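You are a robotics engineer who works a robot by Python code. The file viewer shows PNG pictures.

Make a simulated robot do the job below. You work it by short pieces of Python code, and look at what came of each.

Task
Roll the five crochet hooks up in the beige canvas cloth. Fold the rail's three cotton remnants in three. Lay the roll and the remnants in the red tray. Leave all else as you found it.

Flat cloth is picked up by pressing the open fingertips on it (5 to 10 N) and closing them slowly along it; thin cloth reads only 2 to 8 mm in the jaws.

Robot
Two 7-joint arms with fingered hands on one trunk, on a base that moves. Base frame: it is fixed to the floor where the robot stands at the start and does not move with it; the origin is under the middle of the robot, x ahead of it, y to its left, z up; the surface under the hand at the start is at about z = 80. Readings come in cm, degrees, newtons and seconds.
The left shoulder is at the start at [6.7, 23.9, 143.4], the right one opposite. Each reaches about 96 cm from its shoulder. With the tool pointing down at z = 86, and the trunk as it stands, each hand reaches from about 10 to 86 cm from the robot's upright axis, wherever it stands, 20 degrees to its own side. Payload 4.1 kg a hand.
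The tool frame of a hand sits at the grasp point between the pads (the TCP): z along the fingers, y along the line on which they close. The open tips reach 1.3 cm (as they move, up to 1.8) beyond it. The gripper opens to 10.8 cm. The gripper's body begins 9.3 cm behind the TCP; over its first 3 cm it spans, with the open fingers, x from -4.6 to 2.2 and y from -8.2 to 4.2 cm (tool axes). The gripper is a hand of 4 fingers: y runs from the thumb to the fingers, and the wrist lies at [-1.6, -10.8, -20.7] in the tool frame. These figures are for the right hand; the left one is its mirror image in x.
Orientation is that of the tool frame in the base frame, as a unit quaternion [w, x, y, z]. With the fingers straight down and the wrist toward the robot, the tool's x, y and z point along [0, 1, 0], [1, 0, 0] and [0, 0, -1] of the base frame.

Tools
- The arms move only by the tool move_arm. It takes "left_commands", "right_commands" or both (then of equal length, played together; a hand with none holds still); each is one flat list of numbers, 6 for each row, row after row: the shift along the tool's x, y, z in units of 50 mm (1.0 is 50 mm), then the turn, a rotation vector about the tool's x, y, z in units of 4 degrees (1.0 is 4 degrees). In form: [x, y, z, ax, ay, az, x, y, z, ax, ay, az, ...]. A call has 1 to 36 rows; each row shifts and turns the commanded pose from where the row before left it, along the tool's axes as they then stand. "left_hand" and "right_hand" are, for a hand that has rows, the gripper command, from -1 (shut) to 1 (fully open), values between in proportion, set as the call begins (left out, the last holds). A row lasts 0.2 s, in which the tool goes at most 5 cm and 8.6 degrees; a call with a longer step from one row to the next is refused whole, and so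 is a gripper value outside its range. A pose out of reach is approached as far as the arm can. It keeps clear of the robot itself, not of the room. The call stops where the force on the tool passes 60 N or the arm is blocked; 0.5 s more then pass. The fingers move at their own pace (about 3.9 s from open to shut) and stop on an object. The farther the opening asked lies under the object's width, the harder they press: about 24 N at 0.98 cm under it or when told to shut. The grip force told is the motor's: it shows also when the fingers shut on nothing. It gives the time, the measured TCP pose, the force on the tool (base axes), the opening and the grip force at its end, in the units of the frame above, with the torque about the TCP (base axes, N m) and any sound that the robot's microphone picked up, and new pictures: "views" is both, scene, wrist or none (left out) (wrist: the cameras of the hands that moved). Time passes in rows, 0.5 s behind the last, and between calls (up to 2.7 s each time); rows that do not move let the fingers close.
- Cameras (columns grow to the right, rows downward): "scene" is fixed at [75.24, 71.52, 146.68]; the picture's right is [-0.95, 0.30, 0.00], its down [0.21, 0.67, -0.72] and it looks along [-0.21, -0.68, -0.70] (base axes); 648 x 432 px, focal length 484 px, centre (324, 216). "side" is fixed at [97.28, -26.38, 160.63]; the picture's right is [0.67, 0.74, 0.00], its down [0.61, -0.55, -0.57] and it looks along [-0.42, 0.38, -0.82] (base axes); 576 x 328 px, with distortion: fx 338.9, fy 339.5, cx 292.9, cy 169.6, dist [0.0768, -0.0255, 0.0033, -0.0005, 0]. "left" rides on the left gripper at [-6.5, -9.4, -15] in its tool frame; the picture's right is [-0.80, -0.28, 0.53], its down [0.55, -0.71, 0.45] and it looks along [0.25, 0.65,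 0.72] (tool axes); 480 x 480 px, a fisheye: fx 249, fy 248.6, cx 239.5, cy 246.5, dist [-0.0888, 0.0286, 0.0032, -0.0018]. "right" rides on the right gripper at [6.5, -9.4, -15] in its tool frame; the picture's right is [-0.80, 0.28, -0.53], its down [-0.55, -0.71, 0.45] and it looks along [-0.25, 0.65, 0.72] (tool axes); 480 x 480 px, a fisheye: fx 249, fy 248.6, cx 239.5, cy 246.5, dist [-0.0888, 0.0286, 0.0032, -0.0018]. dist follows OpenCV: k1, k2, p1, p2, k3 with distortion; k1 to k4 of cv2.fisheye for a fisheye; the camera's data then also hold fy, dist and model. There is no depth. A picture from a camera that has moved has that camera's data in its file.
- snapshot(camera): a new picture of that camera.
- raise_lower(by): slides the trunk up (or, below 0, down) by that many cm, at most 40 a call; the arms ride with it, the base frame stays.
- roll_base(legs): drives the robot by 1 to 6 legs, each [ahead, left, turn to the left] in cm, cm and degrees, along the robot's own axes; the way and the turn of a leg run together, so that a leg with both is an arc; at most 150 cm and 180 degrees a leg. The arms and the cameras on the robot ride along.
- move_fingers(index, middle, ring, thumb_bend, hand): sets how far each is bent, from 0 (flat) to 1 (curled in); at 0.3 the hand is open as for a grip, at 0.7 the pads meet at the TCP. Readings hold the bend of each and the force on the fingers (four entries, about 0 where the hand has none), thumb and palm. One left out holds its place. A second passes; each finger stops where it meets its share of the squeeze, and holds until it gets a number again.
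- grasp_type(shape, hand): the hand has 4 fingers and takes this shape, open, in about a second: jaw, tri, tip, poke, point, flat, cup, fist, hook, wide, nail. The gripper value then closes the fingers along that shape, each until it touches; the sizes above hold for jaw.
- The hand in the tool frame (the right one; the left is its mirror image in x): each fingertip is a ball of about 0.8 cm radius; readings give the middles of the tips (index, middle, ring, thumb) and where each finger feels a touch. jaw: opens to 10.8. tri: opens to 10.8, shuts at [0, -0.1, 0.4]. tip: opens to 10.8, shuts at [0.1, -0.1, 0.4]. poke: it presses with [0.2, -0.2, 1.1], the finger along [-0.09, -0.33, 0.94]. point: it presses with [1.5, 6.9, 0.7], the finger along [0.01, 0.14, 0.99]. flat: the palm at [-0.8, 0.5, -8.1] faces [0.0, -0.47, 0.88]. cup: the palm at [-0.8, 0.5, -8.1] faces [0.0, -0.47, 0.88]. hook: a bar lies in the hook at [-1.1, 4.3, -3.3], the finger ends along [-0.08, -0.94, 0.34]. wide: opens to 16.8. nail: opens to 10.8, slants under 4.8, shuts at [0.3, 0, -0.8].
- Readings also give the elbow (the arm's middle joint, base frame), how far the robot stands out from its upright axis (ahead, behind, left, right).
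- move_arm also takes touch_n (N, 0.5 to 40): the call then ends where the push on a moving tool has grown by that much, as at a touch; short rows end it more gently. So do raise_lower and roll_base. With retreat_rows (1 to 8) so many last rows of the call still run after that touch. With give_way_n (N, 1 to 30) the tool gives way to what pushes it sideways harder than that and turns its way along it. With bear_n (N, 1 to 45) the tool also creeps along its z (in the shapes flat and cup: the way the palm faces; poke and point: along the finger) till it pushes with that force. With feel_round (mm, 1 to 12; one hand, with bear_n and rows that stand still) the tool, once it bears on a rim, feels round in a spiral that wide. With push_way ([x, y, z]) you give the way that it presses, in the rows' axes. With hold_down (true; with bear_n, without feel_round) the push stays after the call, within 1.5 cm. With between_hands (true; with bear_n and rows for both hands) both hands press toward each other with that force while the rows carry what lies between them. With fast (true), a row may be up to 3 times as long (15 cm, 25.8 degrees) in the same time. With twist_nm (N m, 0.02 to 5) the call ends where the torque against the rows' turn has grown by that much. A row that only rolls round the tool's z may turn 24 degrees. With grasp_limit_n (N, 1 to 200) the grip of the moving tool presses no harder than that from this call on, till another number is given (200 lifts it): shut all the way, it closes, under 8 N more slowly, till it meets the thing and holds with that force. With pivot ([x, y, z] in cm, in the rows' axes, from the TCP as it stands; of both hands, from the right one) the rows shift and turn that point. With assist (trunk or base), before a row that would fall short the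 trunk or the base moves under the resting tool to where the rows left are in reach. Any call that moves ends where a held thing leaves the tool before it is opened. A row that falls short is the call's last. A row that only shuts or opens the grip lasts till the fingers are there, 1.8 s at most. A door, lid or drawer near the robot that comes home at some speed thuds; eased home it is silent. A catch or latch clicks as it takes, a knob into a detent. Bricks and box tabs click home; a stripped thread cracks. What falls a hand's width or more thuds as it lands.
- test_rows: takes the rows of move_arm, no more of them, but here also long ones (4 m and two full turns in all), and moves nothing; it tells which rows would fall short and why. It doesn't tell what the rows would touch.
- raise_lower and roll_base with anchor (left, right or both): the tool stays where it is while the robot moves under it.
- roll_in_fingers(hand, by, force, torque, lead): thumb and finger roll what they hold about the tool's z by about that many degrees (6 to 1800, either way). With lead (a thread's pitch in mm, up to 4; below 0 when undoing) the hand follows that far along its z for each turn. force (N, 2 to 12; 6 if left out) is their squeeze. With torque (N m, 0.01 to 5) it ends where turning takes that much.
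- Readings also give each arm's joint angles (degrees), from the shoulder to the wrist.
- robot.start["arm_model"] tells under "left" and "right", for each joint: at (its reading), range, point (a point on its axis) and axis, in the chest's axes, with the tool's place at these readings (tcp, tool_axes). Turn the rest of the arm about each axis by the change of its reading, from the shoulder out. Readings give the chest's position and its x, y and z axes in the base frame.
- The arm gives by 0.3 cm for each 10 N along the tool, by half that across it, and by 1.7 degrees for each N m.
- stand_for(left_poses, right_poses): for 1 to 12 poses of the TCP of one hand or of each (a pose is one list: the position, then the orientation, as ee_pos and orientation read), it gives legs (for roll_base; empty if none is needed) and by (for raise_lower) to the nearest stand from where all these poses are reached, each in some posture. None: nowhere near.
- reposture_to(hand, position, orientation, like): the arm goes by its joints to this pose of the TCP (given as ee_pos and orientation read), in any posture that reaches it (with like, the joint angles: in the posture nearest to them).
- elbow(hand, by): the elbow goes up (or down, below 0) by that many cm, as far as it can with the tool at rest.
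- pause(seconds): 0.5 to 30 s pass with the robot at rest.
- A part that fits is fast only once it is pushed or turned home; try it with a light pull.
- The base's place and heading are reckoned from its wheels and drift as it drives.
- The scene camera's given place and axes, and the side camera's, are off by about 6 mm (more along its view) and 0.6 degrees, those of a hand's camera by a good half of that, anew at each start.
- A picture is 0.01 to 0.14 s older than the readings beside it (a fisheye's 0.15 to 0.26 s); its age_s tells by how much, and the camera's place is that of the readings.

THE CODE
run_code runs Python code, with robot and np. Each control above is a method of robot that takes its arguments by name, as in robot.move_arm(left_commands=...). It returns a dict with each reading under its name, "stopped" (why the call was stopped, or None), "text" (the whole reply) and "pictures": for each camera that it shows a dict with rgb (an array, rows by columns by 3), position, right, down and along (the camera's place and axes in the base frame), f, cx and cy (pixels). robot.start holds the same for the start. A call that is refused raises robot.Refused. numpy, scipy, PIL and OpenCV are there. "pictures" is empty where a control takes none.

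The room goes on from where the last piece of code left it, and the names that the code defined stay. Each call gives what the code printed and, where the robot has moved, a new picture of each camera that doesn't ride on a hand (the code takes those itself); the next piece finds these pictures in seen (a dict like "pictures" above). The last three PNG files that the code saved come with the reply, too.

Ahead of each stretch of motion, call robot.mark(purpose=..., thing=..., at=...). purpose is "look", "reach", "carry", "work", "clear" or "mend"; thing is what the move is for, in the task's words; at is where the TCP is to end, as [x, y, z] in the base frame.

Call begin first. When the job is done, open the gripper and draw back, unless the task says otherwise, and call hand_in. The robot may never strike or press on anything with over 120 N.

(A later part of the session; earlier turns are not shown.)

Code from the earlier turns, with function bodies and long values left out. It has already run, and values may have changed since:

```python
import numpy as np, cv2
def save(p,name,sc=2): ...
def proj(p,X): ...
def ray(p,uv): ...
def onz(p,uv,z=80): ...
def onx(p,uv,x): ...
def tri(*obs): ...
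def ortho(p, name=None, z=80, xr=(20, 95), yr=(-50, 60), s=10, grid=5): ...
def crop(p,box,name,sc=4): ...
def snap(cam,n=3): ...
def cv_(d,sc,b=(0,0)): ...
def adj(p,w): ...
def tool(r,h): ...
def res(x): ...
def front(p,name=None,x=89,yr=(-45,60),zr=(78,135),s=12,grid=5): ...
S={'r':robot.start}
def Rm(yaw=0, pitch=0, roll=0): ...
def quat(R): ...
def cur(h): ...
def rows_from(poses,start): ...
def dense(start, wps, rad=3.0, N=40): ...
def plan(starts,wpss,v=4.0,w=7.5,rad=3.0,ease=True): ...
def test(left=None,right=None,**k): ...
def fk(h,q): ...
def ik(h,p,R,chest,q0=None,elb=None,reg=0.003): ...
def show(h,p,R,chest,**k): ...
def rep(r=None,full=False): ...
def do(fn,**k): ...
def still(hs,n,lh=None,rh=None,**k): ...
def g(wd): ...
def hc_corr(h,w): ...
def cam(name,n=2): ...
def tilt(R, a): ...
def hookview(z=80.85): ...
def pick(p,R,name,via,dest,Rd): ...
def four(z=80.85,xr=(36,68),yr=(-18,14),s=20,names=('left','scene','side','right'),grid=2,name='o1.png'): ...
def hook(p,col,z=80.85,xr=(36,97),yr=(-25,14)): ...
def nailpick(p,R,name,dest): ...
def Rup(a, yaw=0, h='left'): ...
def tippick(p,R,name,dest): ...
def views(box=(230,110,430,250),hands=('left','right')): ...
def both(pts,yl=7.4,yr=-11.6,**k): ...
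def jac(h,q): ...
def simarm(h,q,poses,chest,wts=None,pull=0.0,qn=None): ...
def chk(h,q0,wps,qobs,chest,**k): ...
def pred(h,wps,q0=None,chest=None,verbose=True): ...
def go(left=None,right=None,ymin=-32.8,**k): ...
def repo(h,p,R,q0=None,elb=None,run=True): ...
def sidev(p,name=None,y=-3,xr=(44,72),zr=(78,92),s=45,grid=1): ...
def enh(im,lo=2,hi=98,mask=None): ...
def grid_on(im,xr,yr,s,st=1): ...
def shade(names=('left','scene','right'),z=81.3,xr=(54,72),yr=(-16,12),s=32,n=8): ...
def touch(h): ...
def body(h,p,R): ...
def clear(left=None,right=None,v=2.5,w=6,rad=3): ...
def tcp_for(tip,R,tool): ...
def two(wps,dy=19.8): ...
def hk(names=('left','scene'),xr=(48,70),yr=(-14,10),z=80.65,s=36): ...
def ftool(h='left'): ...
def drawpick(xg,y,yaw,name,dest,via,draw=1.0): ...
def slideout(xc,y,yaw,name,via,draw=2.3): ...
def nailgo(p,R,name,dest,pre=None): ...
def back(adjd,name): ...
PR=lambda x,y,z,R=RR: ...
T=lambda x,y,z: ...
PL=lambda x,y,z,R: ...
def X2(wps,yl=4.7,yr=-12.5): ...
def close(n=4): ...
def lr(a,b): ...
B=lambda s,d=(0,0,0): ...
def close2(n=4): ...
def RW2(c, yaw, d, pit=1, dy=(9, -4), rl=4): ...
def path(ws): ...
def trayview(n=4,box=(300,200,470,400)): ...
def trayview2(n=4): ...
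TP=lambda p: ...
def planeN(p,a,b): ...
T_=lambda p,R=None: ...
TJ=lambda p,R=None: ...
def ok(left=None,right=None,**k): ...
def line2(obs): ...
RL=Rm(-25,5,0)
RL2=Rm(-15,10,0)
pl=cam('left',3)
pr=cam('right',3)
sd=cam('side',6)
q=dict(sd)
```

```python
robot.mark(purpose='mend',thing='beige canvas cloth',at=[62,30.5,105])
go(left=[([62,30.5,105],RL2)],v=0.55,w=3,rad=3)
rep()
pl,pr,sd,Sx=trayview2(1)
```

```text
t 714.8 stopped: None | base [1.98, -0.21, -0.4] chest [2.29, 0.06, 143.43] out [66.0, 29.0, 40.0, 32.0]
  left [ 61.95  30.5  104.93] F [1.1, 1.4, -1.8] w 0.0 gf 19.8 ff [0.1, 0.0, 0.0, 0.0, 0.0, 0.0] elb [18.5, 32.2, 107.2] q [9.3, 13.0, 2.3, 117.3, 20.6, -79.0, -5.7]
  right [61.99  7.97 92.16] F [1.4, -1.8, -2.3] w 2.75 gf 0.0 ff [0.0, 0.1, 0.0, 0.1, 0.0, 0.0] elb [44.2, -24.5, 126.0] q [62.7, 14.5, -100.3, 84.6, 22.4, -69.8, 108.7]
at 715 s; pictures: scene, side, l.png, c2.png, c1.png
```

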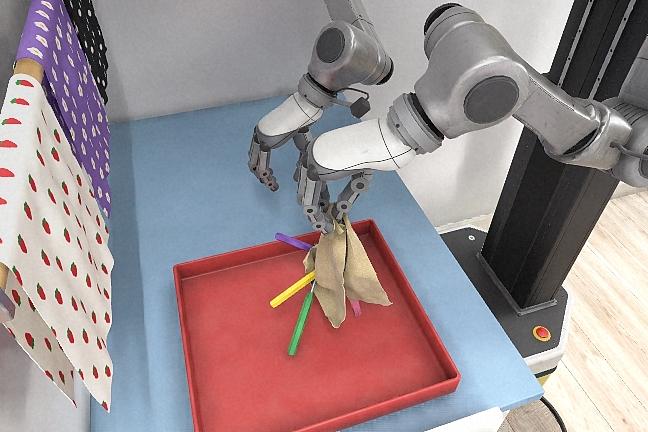

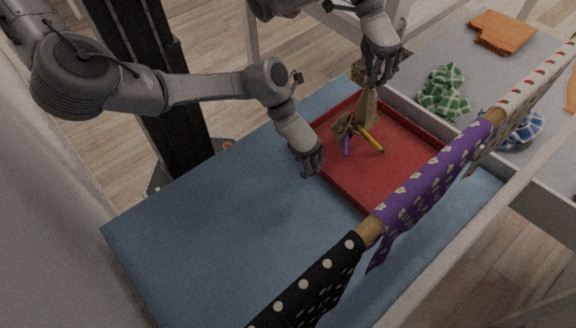

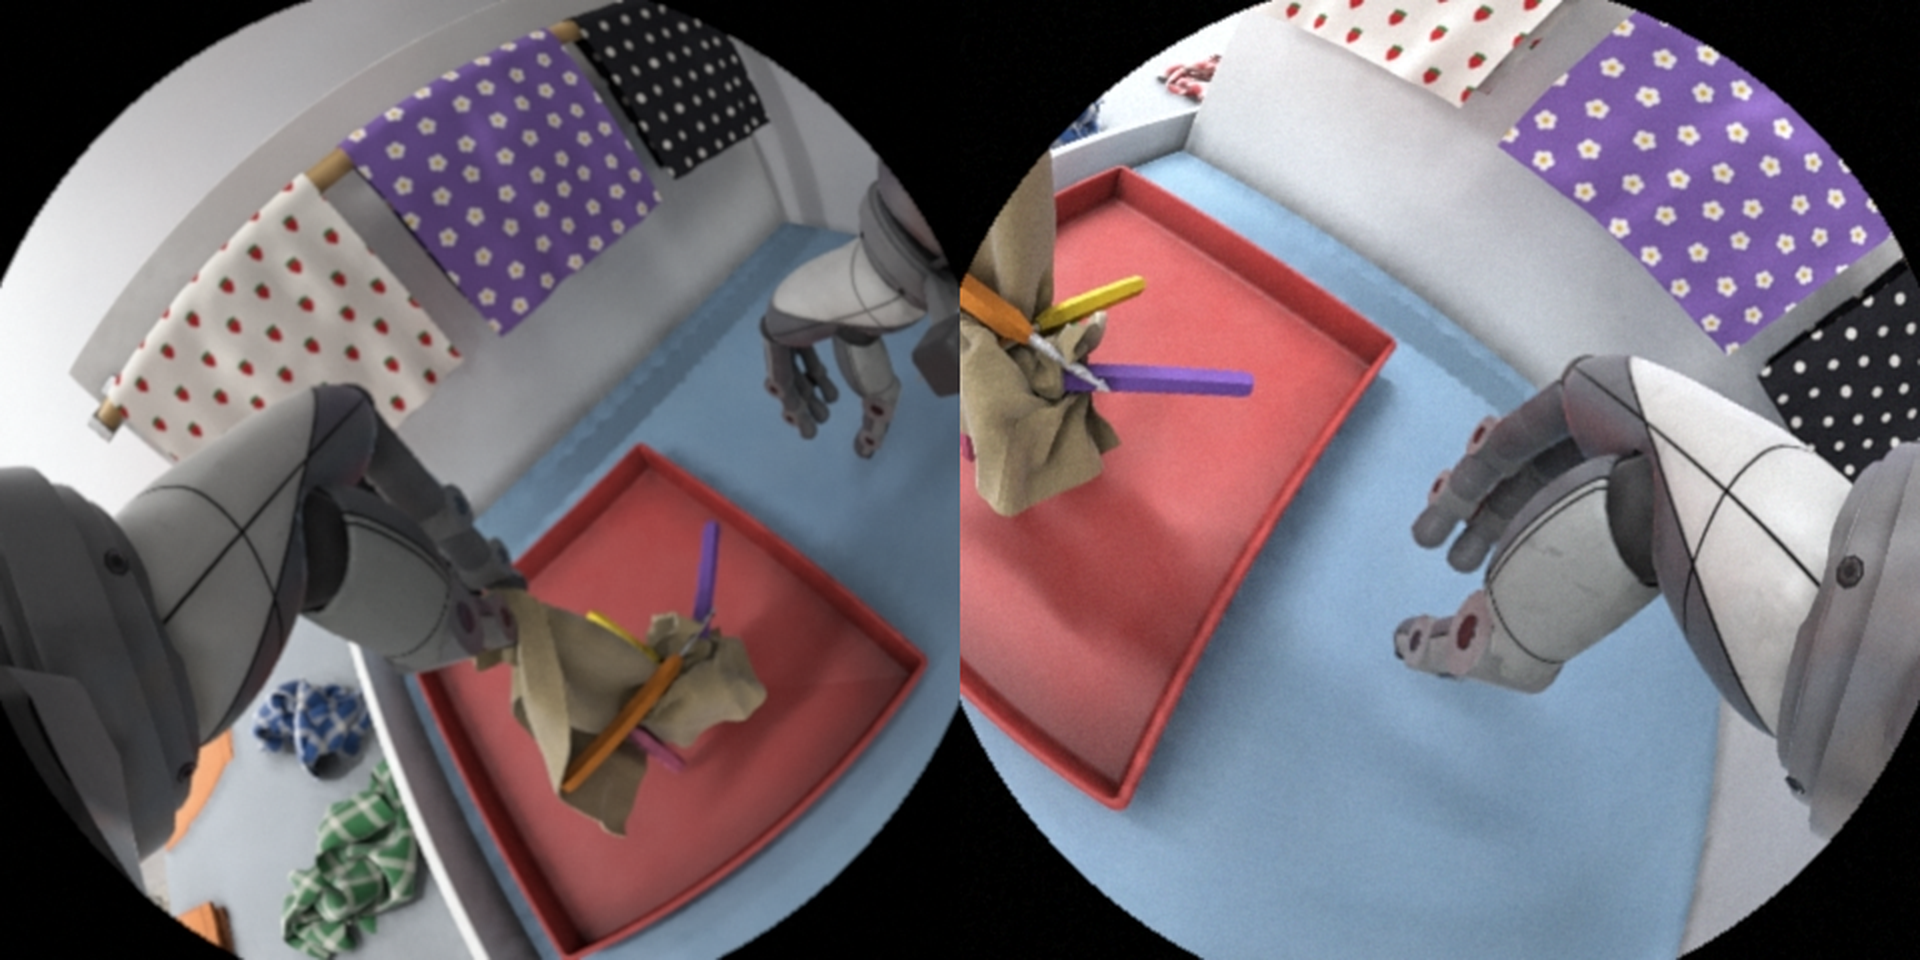

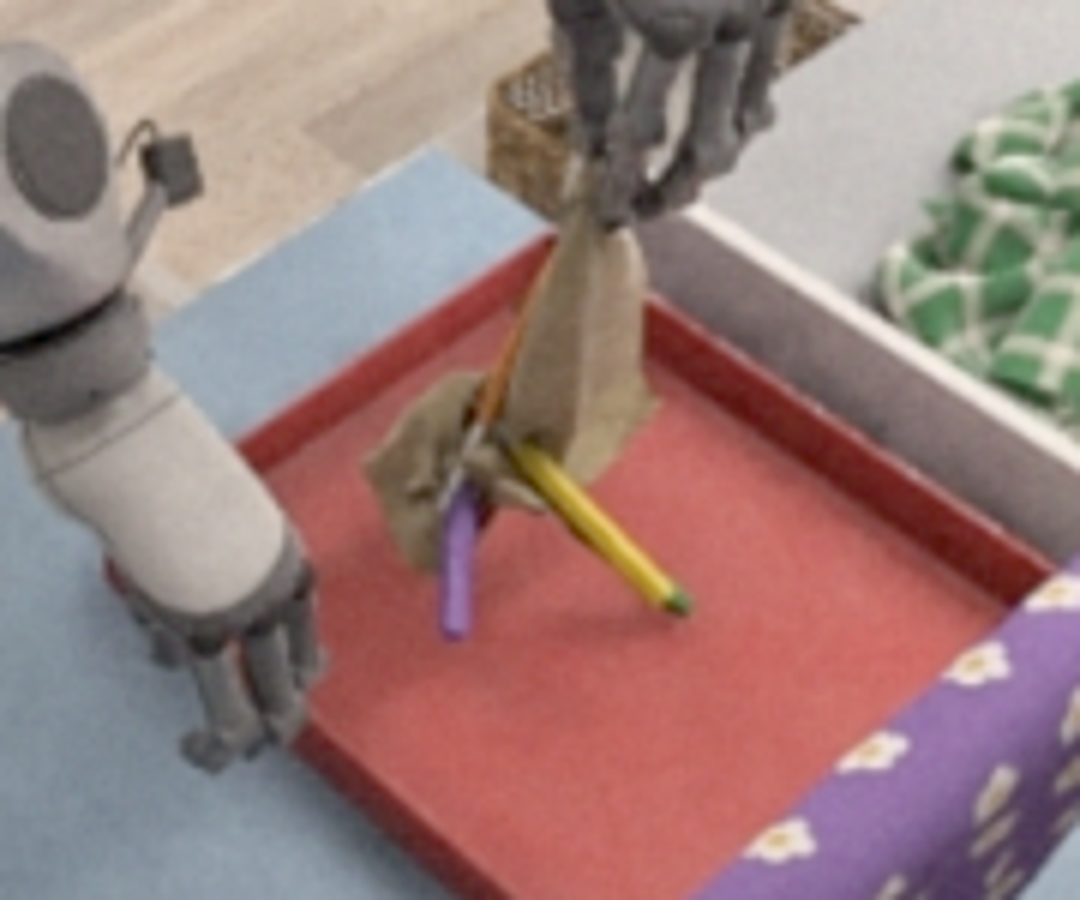

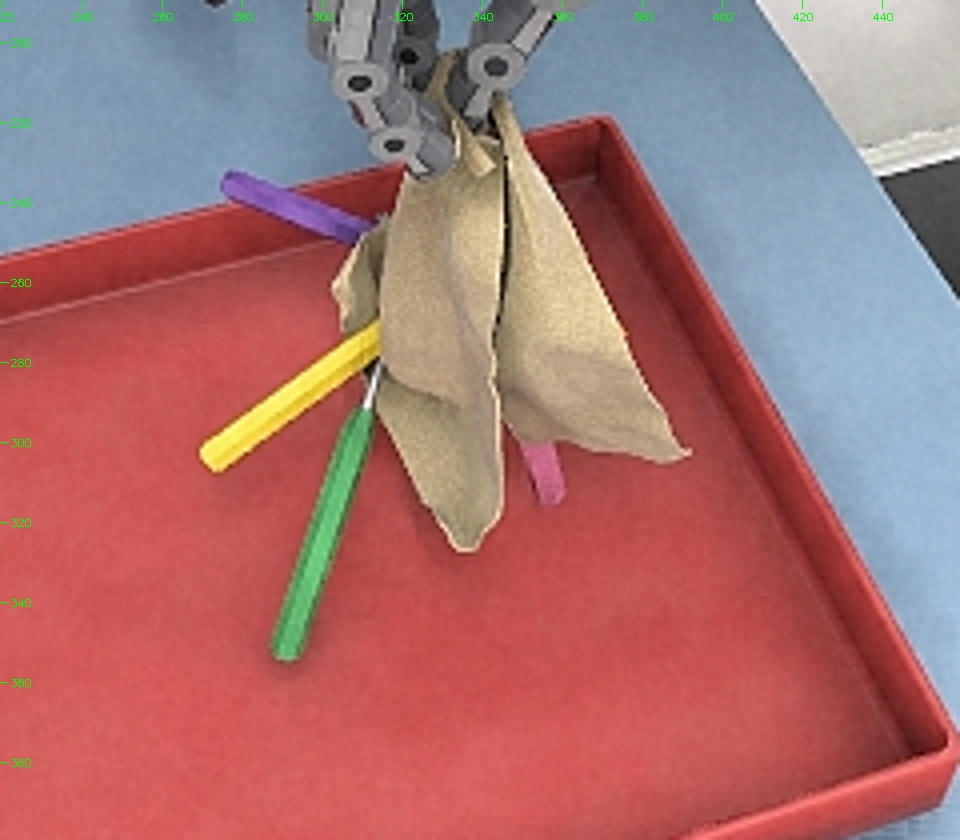

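```python
pl=cam('left',3);pr=cam('right',3);sd=cam('side',6);Sx=cam('scene',3)
crop(pl,(245,250,395,425),'a.png',6);crop(pr,(0,110,150,270),'b.png',7);crop(Sx,(255,205,400,365),'c.png',7)
```

```text
at 719 s; pictures: a.png, b.png, c.png
```

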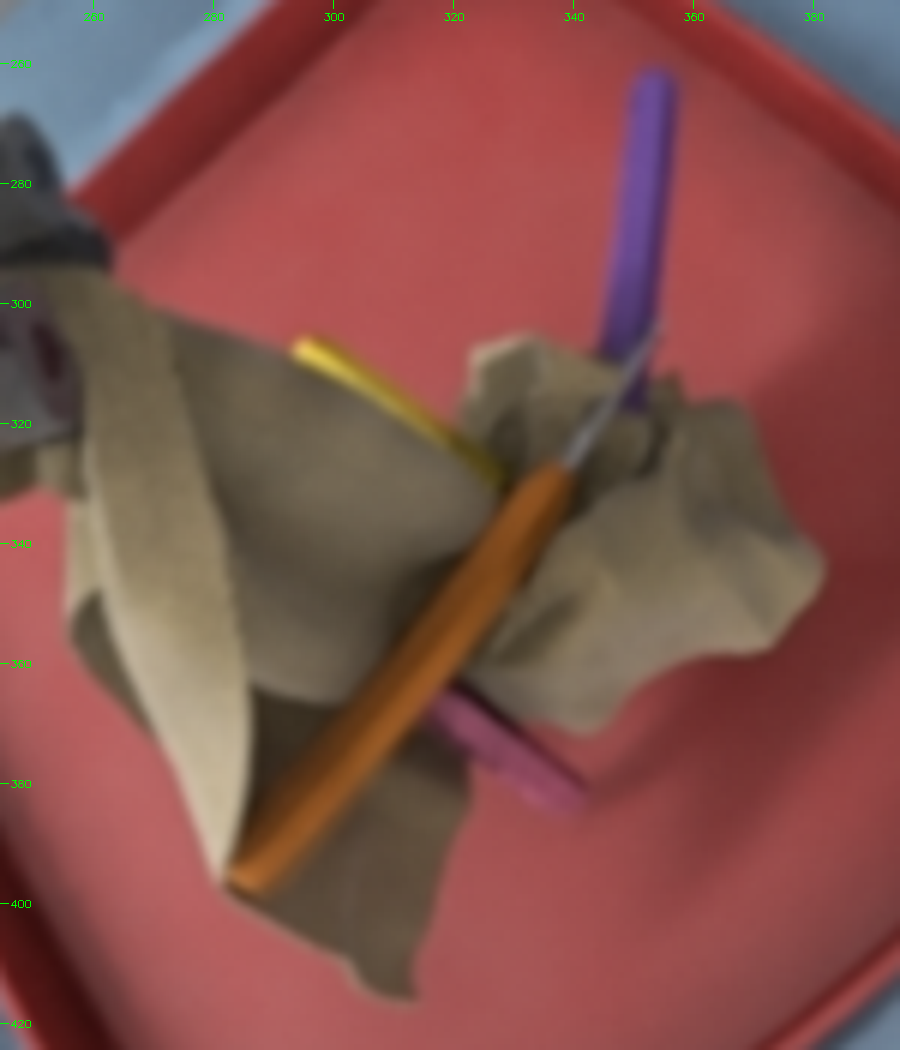

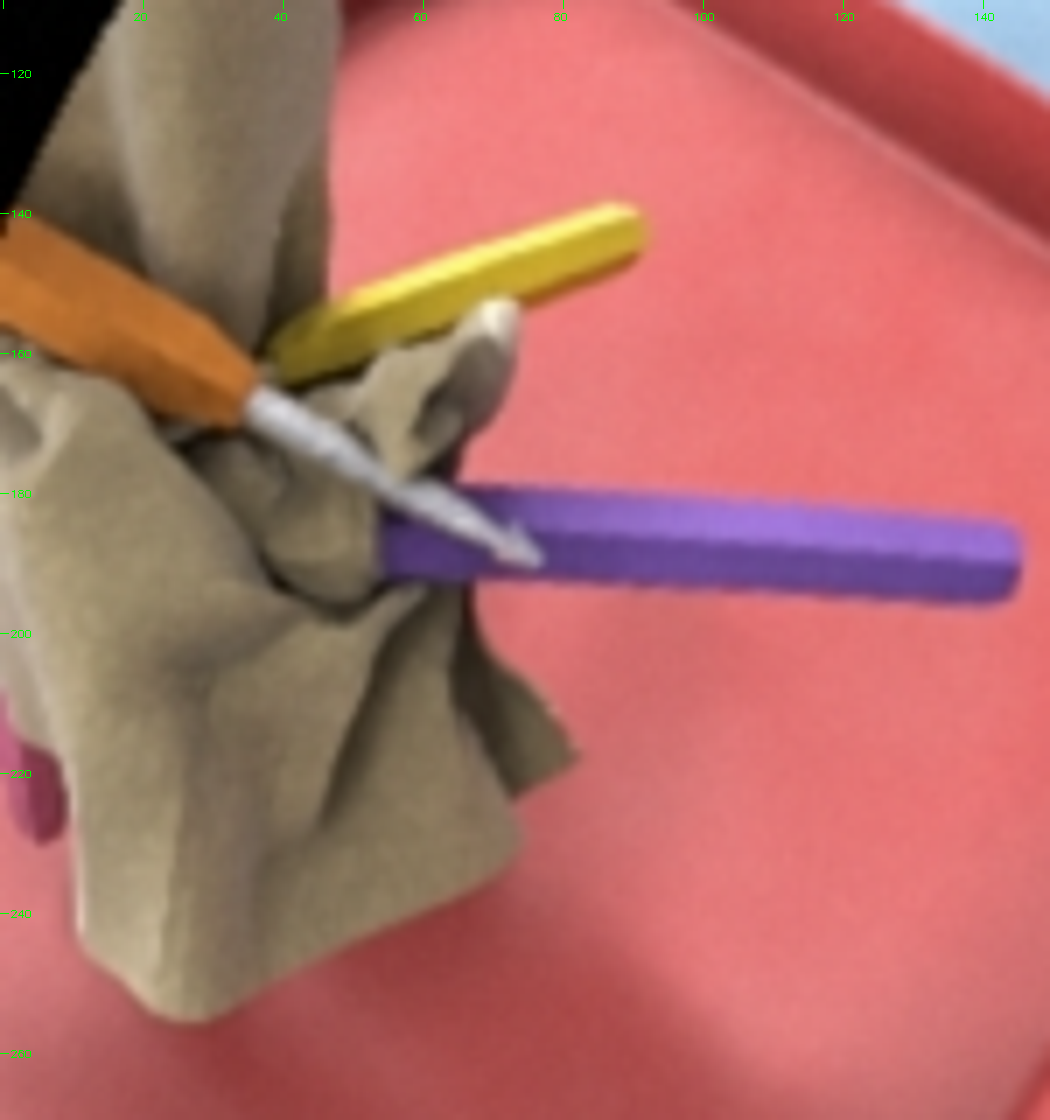

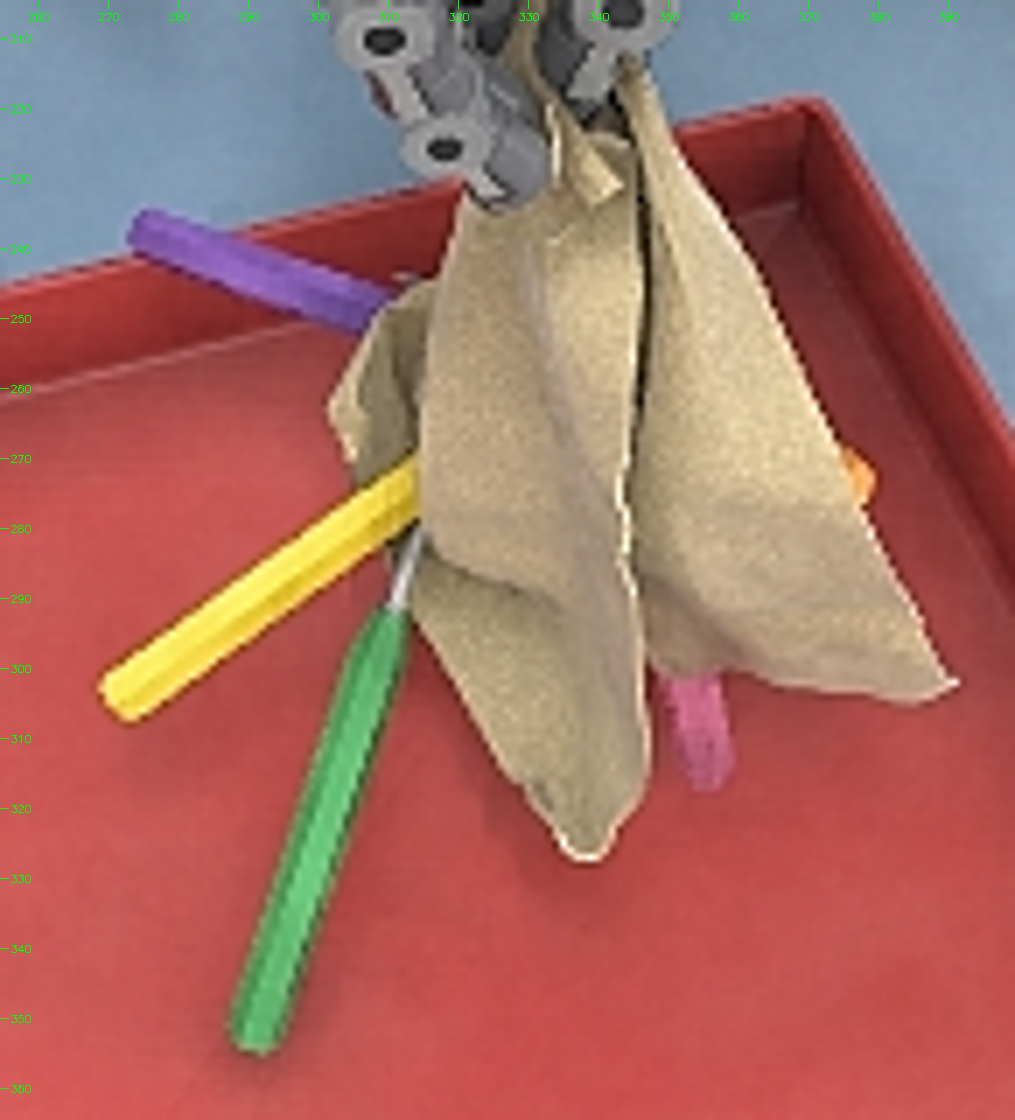

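```python
print('purple end',tri((pl,(353.5,263)),(pr,(143,190)),(Sx,(274.5,237))))
print('yellow end',tri((pl,(294,309)),(pr,(89.5,142.5)),(Sx,(271,304))))
print('orange tip',tri((pl,(354,304)),(pr,(76.5,190)),(Sx,(310.5,244))),'nose',tri((pl,(338,328)),(pr,(35.5,167))),'end',tri((pl,(285,397)),(Sx,(378,273))))
print('pink end',tri((pl,(339.5,382)),(pr,(5.5,227)),(Sx,(355.5,315))))
print('green end',onz(Sx,(291,353),81.05),'green nose',onz(Sx,(311,292),81.05))
print('cloth low',tri((pl,(382,343)),(pr,(27,255))),tri((pl,(313.5,416)),(Sx,(391,302))))
```

```text
purple end (array([66.63, 18.88, 89.95]), [0.06, 0.09, 0.05])
yellow end (array([70.01, 29.24, 87.2 ]), [0.17, 0.14, 0.08])
orange tip (array([61.82, 23.05, 90.93]), [0.16, 0.0, 0.16]) nose (array([60.15, 26.62, 92.53]), [0.02, 0.02]) end (array([56.25, 34.99, 96.12]), [0.12, 0.12])
pink end (array([57.35, 31.64, 82.08]), [0.09, 0.1, 0.05])
green end [68.60688567 34.33904074 81.05      ] green nose [62.54180835 24.57224711 81.05      ]
cloth low (array([55.82, 23.85, 88.2 ]), [0.05, 0.05]) (array([53.96, 35.64, 89.44]), [0.1, 0.1])
at 719 s; pictures: none, as the robot has not moved
```

```python
for tgt,R in[([56,-20,95],Rm(0,0,0)),([56,-20,95],Rm(-10,0,0)),([54,-20,95],Rm(-15,10,0))]:
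    pred('right',[(tgt,R)])
ch=np.array(S['r']['chest position'])
for el in [(20,-25,108),(25,-20,108)]:
    try: repo('right',[56,-20,95],Rm(0,0,0),q0=np.array([15,0,0,90,0,-70,0.]),elb=np.array(el,float),run=False)
    except Exception as e: print(e)
```

```text
right q [  55.   56. -105.  115.    5.  -61.  111.] elbow [ 36.6 -49.5 132.8] elbow y range -49.5 -25.3 zmin 126.2 wrist y -21.6 5.5 zmin 113.3
right q [  54.   53. -103.  116.    9.  -70.  117.] elbow [ 36.9 -48.6 131.5] elbow y range -48.6 -25.3 zmin 126.2 wrist y -19.7 5.6 zmin 113.3
right q [  51.   50. -106.  118.   -3.  -83.  126.] elbow [ 36.2 -47.8 128.8] elbow y range -47.8 -25.3 zmin 126.1 wrist y -17.9 5.7 zmin 113.3
right q [  4. -21.   5. 109. -16. -74. -11.] err 0.04 tcp lo [ 56.  -20.   92.6] hi [ 65.2  22.3 111. ] elbow y -24.1 -10.3 wrist y -21.6 12.1
right q [  4. -21.   5. 109. -16. -74. -11.] err 0.04 tcp lo [ 56.  -20.   92.6] hi [ 65.2  22.3 111. ] elbow y -24.1 -10.3 wrist y -21.6 12.1
at 719 s; pictures: none, as the robot has not moved
```

```python
robot.mark(purpose='clear',thing='beige canvas cloth',at=[56,-20,95])
do('elbow',hand='right',by=-19)
rep()
pred('right',[([56,-20,95],Rm(0,0,0))])
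```

```text
t 720.9 stopped: None | base [1.98, -0.21, -0.4] chest [2.21, 0.12, 143.47] out [66.0, 29.0, 40.0, 31.0]
  left [ 61.95  30.5  104.92] F [1.4, 2.3, -1.7] w 0.0 gf 20.0 ff [0.0, 0.0, 0.1, 0.0, 0.0, 0.1] elb [18.6, 32.2, 107.2] q [9.4, 13.0, 2.3, 117.1, 20.5, -78.9, -5.7]
  right [62.    7.95 92.38] F [1.5, -0.2, -2.7] w 2.75 gf 0.1 ff [0.1, 0.0, 0.0, 0.0, 0.1, 0.0] elb [27.9, -18.2, 110.4] q [27.9, -2.8, -51.0, 76.4, -12.0, -75.0, 60.9]
right q [  9.  28. -37. 113.   1. -74.  47.] elbow [ 17.4 -39.9 109.7] elbow y range -39.9 -18.9 zmin 108.1 wrist y -21.6 5.5 zmin 113.5
at 721 s; pictures: scene, side
```

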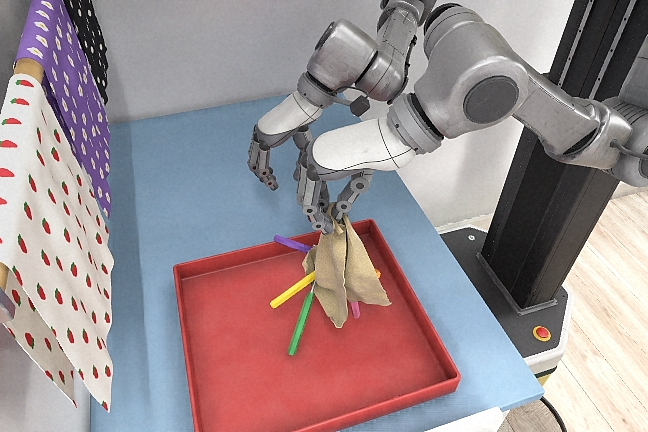

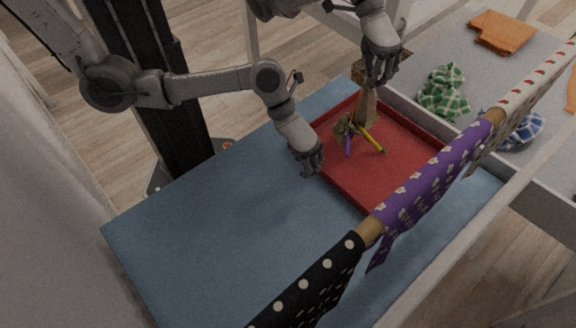

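```python
for el in(-22,-25,-28):
    q=repo('right',[56,-20,95],Rm(0,0,0),q0=np.array([10,0,-5,105,0,-70,10.]),elb=el,run=False)
    qc=np.array(S['r']['right_joint angles']);print(np.array([fk('right',qc+(q-qc)*t)[0]+ch for t in np.linspace(0,1,6)]).round(1).tolist())
```

```text
right q [  2.  -2. -12. 110.  -9. -76.  12.] err 0.00 tcp lo [ 56.  -20.   92.7] hi [61.9  8.2 95. ] elbow y -22.0 -17.9 wrist y -21.6 6.6
[[62.0, 8.2, 92.6], [61.4, 5.0, 93.4], [60.9, 0.4, 94.0], [60.1, -5.5, 94.4], [58.6, -12.4, 94.7], [56.1, -20.1, 95.0]]
right q [  2.   3. -16. 111.  -7. -76.  17.] err 0.00 tcp lo [ 56.  -20.   92.7] hi [61.9  8.2 95. ] elbow y -24.9 -17.9 wrist y -21.6 6.6
[[62.0, 8.2, 92.6], [61.3, 4.4, 93.0], [60.7, -0.4, 93.4], [59.8, -6.2, 93.8], [58.3, -12.8, 94.2], [56.1, -20.1, 95.0]]
right q [  2.   8. -20. 111.  -6. -76.  22.] err 0.00 tcp lo [ 56.  -20.   92.7] hi [61.9  8.2 95. ] elbow y -27.8 -17.9 wrist y -21.6 6.6
[[62.0, 8.2, 92.6], [61.3, 4.0, 92.6], [60.6, -1.1, 92.8], [59.6, -6.9, 93.2], [58.1, -13.3, 93.9], [56.1, -20.1, 95.0]]
at 721 s; pictures: none, as the robot has not moved
```

```python
repo('right',[56,-20,95],Rm(0,0,0),q0=np.array([10,0,-5,105,0,-70,10.]),elb=-22)
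robot.mark(purpose='mend',thing='beige canvas cloth',at=[60,0,108])
go(left=[([61.5,29,107.8],RL2),([61,24.5,108.2],RL2)],v=0.6,w=3,rad=2)
rep()
pl,pr,sd,Sx=trayview2(1)
```

```text
right q [  2.  -2. -12. 110.  -9. -76.  12.] err 0.00 tcp lo [ 56.  -20.   92.7] hi [61.9  8.2 95. ] elbow y -22.0 -17.9 wrist y -21.6 6.6
t 729.5 stopped: None | base [1.98, -0.21, -0.4] chest [2.15, -0.05, 143.47] out [63.0, 29.0, 38.0, 36.0]
  left [ 60.97  24.54 108.28] F [-0.5, 1.4, -1.6] w 0.0 gf 19.8 ff [0.0, 0.2, 0.1, 0.1, 0.0, 0.0] elb [19.6, 31.2, 107.3] q [11.0, 12.2, -5.4, 123.0, 15.2, -84.0, 2.5]
  right [ 56.03 -20.03  95.11] F [0.4, -0.6, -4.4] w 2.75 gf 0.0 ff [0.1, 0.0, 0.0, 0.0, 0.1, 0.0] elb [13.6, -29.3, 105.8] q [2.9, 9.7, -21.7, 111.6, -5.0, -76.4, 24.9]
at 730 s; pictures: scene, side, l.png, c2.png, c1.png
```

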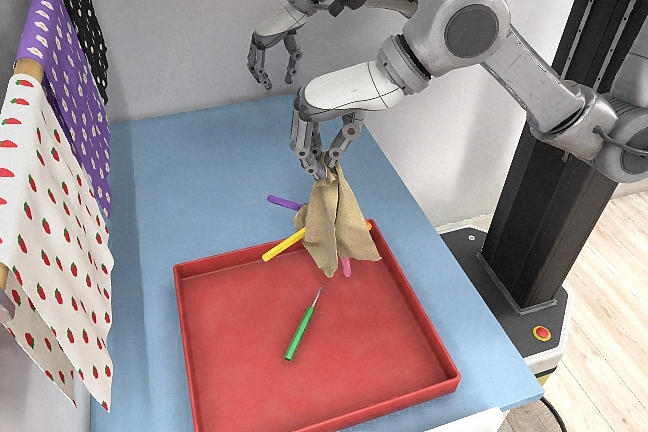

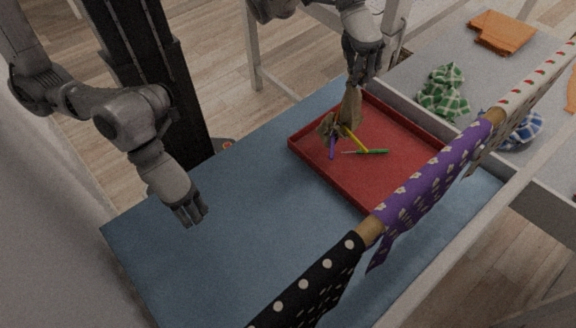

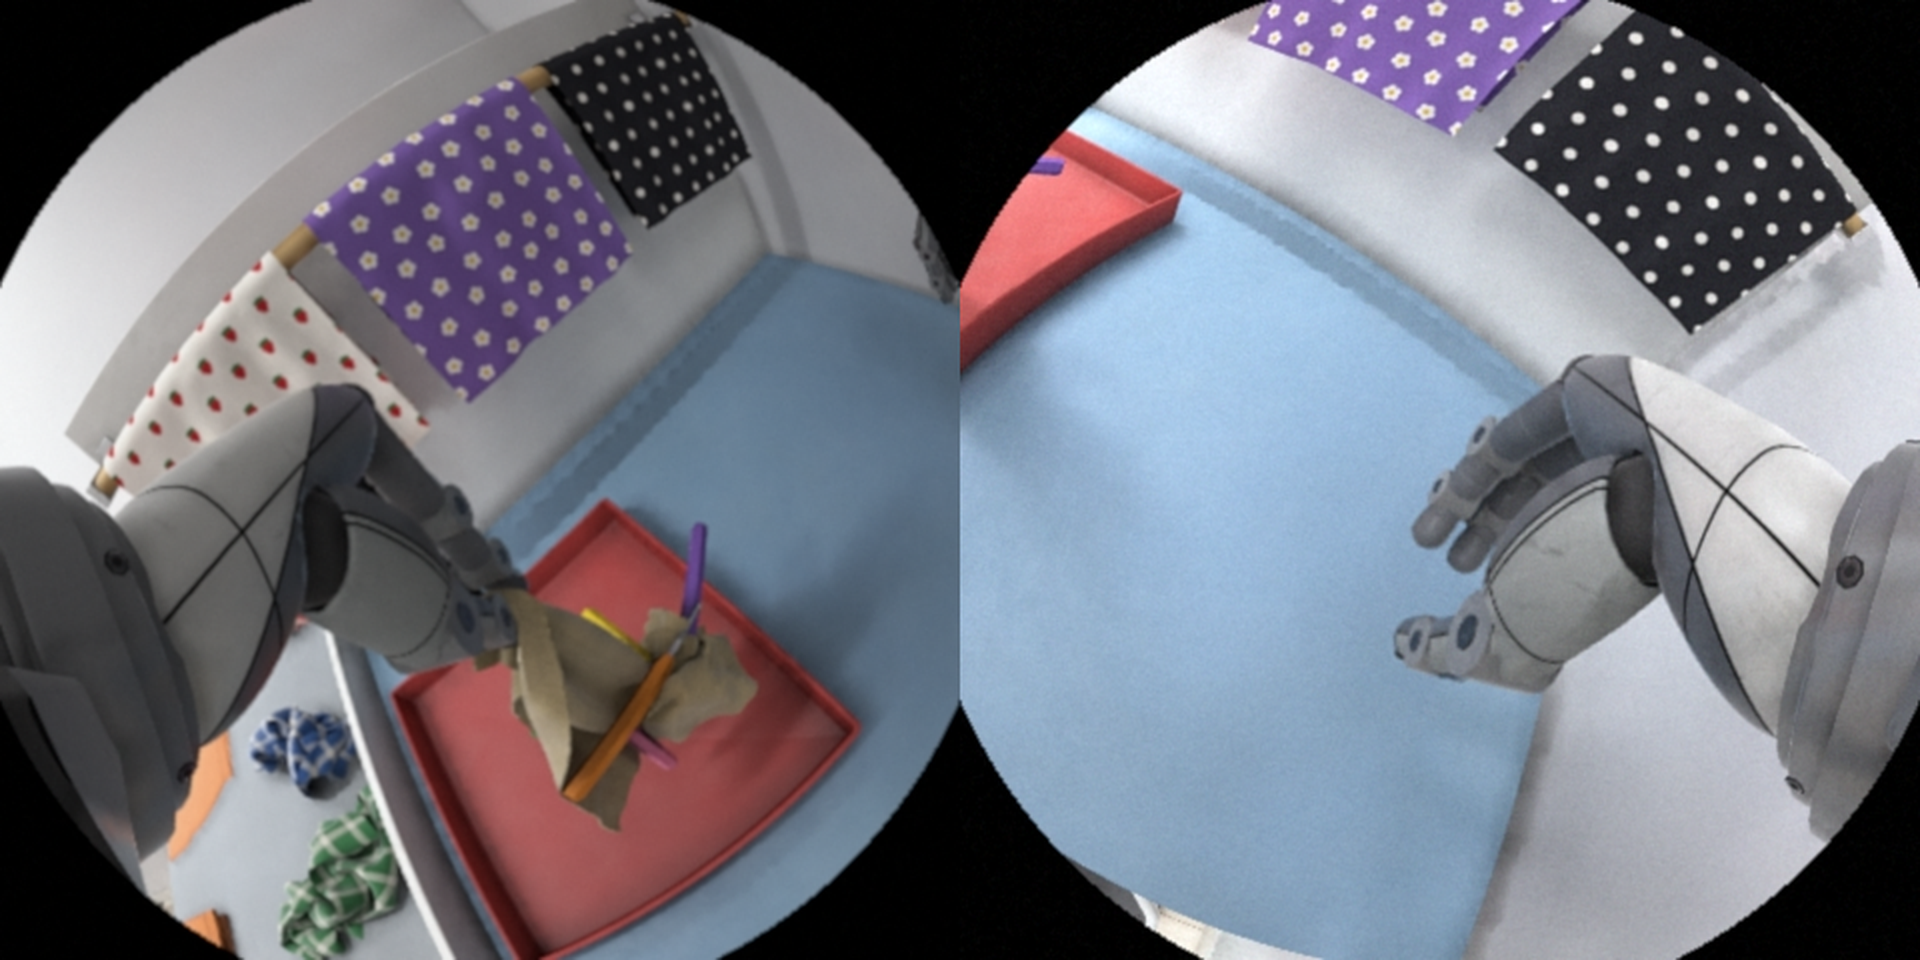

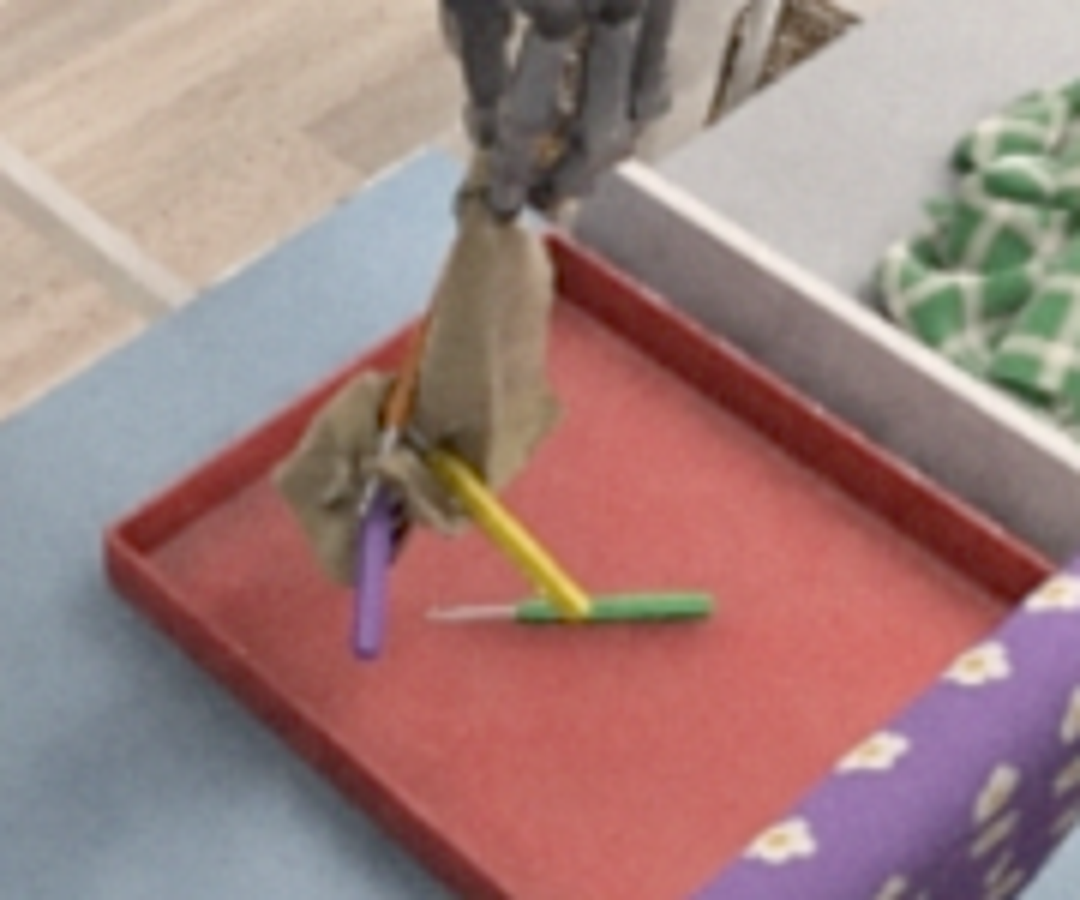

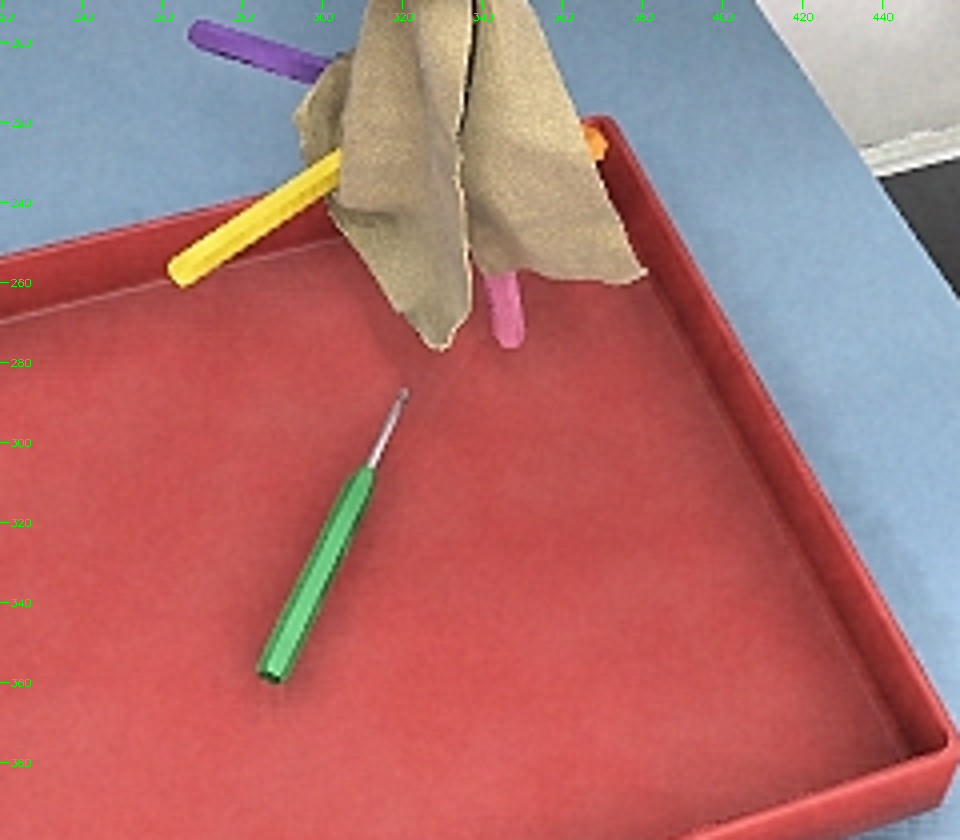

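```python
RL3=Rm(-42,10,0)
w_=[([62,12,108.4],Rm(-28,10,0)),([62.5,-1.5,108.3],RL3),([62.5,-1.5,103.6],RL3),([62.3,3,100.3],RL3)]
clear(w_,None);pred('left',w_)
go(left=w_,v=1.0,w=3,rad=2)
rep()
def tabview(n=1,sb=(170,90,400,290),db=(190,100,370,250)):
    pl=cam('left',n);pr=cam('right',n);sd=cam('side',n+2);Sx=cam('scene',n)
    save(np.hstack([pl['rgb'],pr['rgb']]),'l.png',2)
    q=dict(sd);q['rgb']=np.clip((sd['rgb']/255.)**0.7*330,0,255).astype(np.uint8);crop(q,db,'c2.png',6)
    crop(Sx,sb,'c1.png',4);return pl,pr,sd,Sx
pl,pr,sd,Sx=tabview()
```

```text
clear [30.7 29.  27.4 25.7 24.1 22.5 20.9 19.4 17.8 16.3 14.8 13.  12.1 12.7
 14.1 14.9]
left q [ 16.   5. -25. 105.  19. -70.  -8.] elbow [ 22.8  25.1 107.6] elbow y range 21.7 30.9 zmin 107.3 wrist y 9.3 29.1 zmin 118.8
t 741.4 stopped: None | base [1.98, -0.21, -0.4] chest [2.18, -0.09, 143.46] out [66.0, 29.0, 39.0, 36.0]
  left [ 62.3    2.95 100.33] F [1.9, 1.8, 1.6] w 0.0 gf 20.1 ff [0.1, 0.1, 0.0, 0.1, 0.0, 0.1] elb [25.2, 31.8, 109.4] q [20.1, 16.3, -35.4, 106.4, 22.3, -63.8, 5.8]
  right [ 56.03 -20.05  95.11] F [1.6, -0.4, -2.7] w 2.75 gf 0.1 ff [0.1, 0.1, 0.0, 0.0, 0.0, 0.1] elb [13.6, -29.3, 105.7] q [2.9, 9.7, -21.7, 111.7, -5.0, -76.4, 24.9]
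at 742 s; pictures: scene, side, l.png, c2.png, c1.png
```

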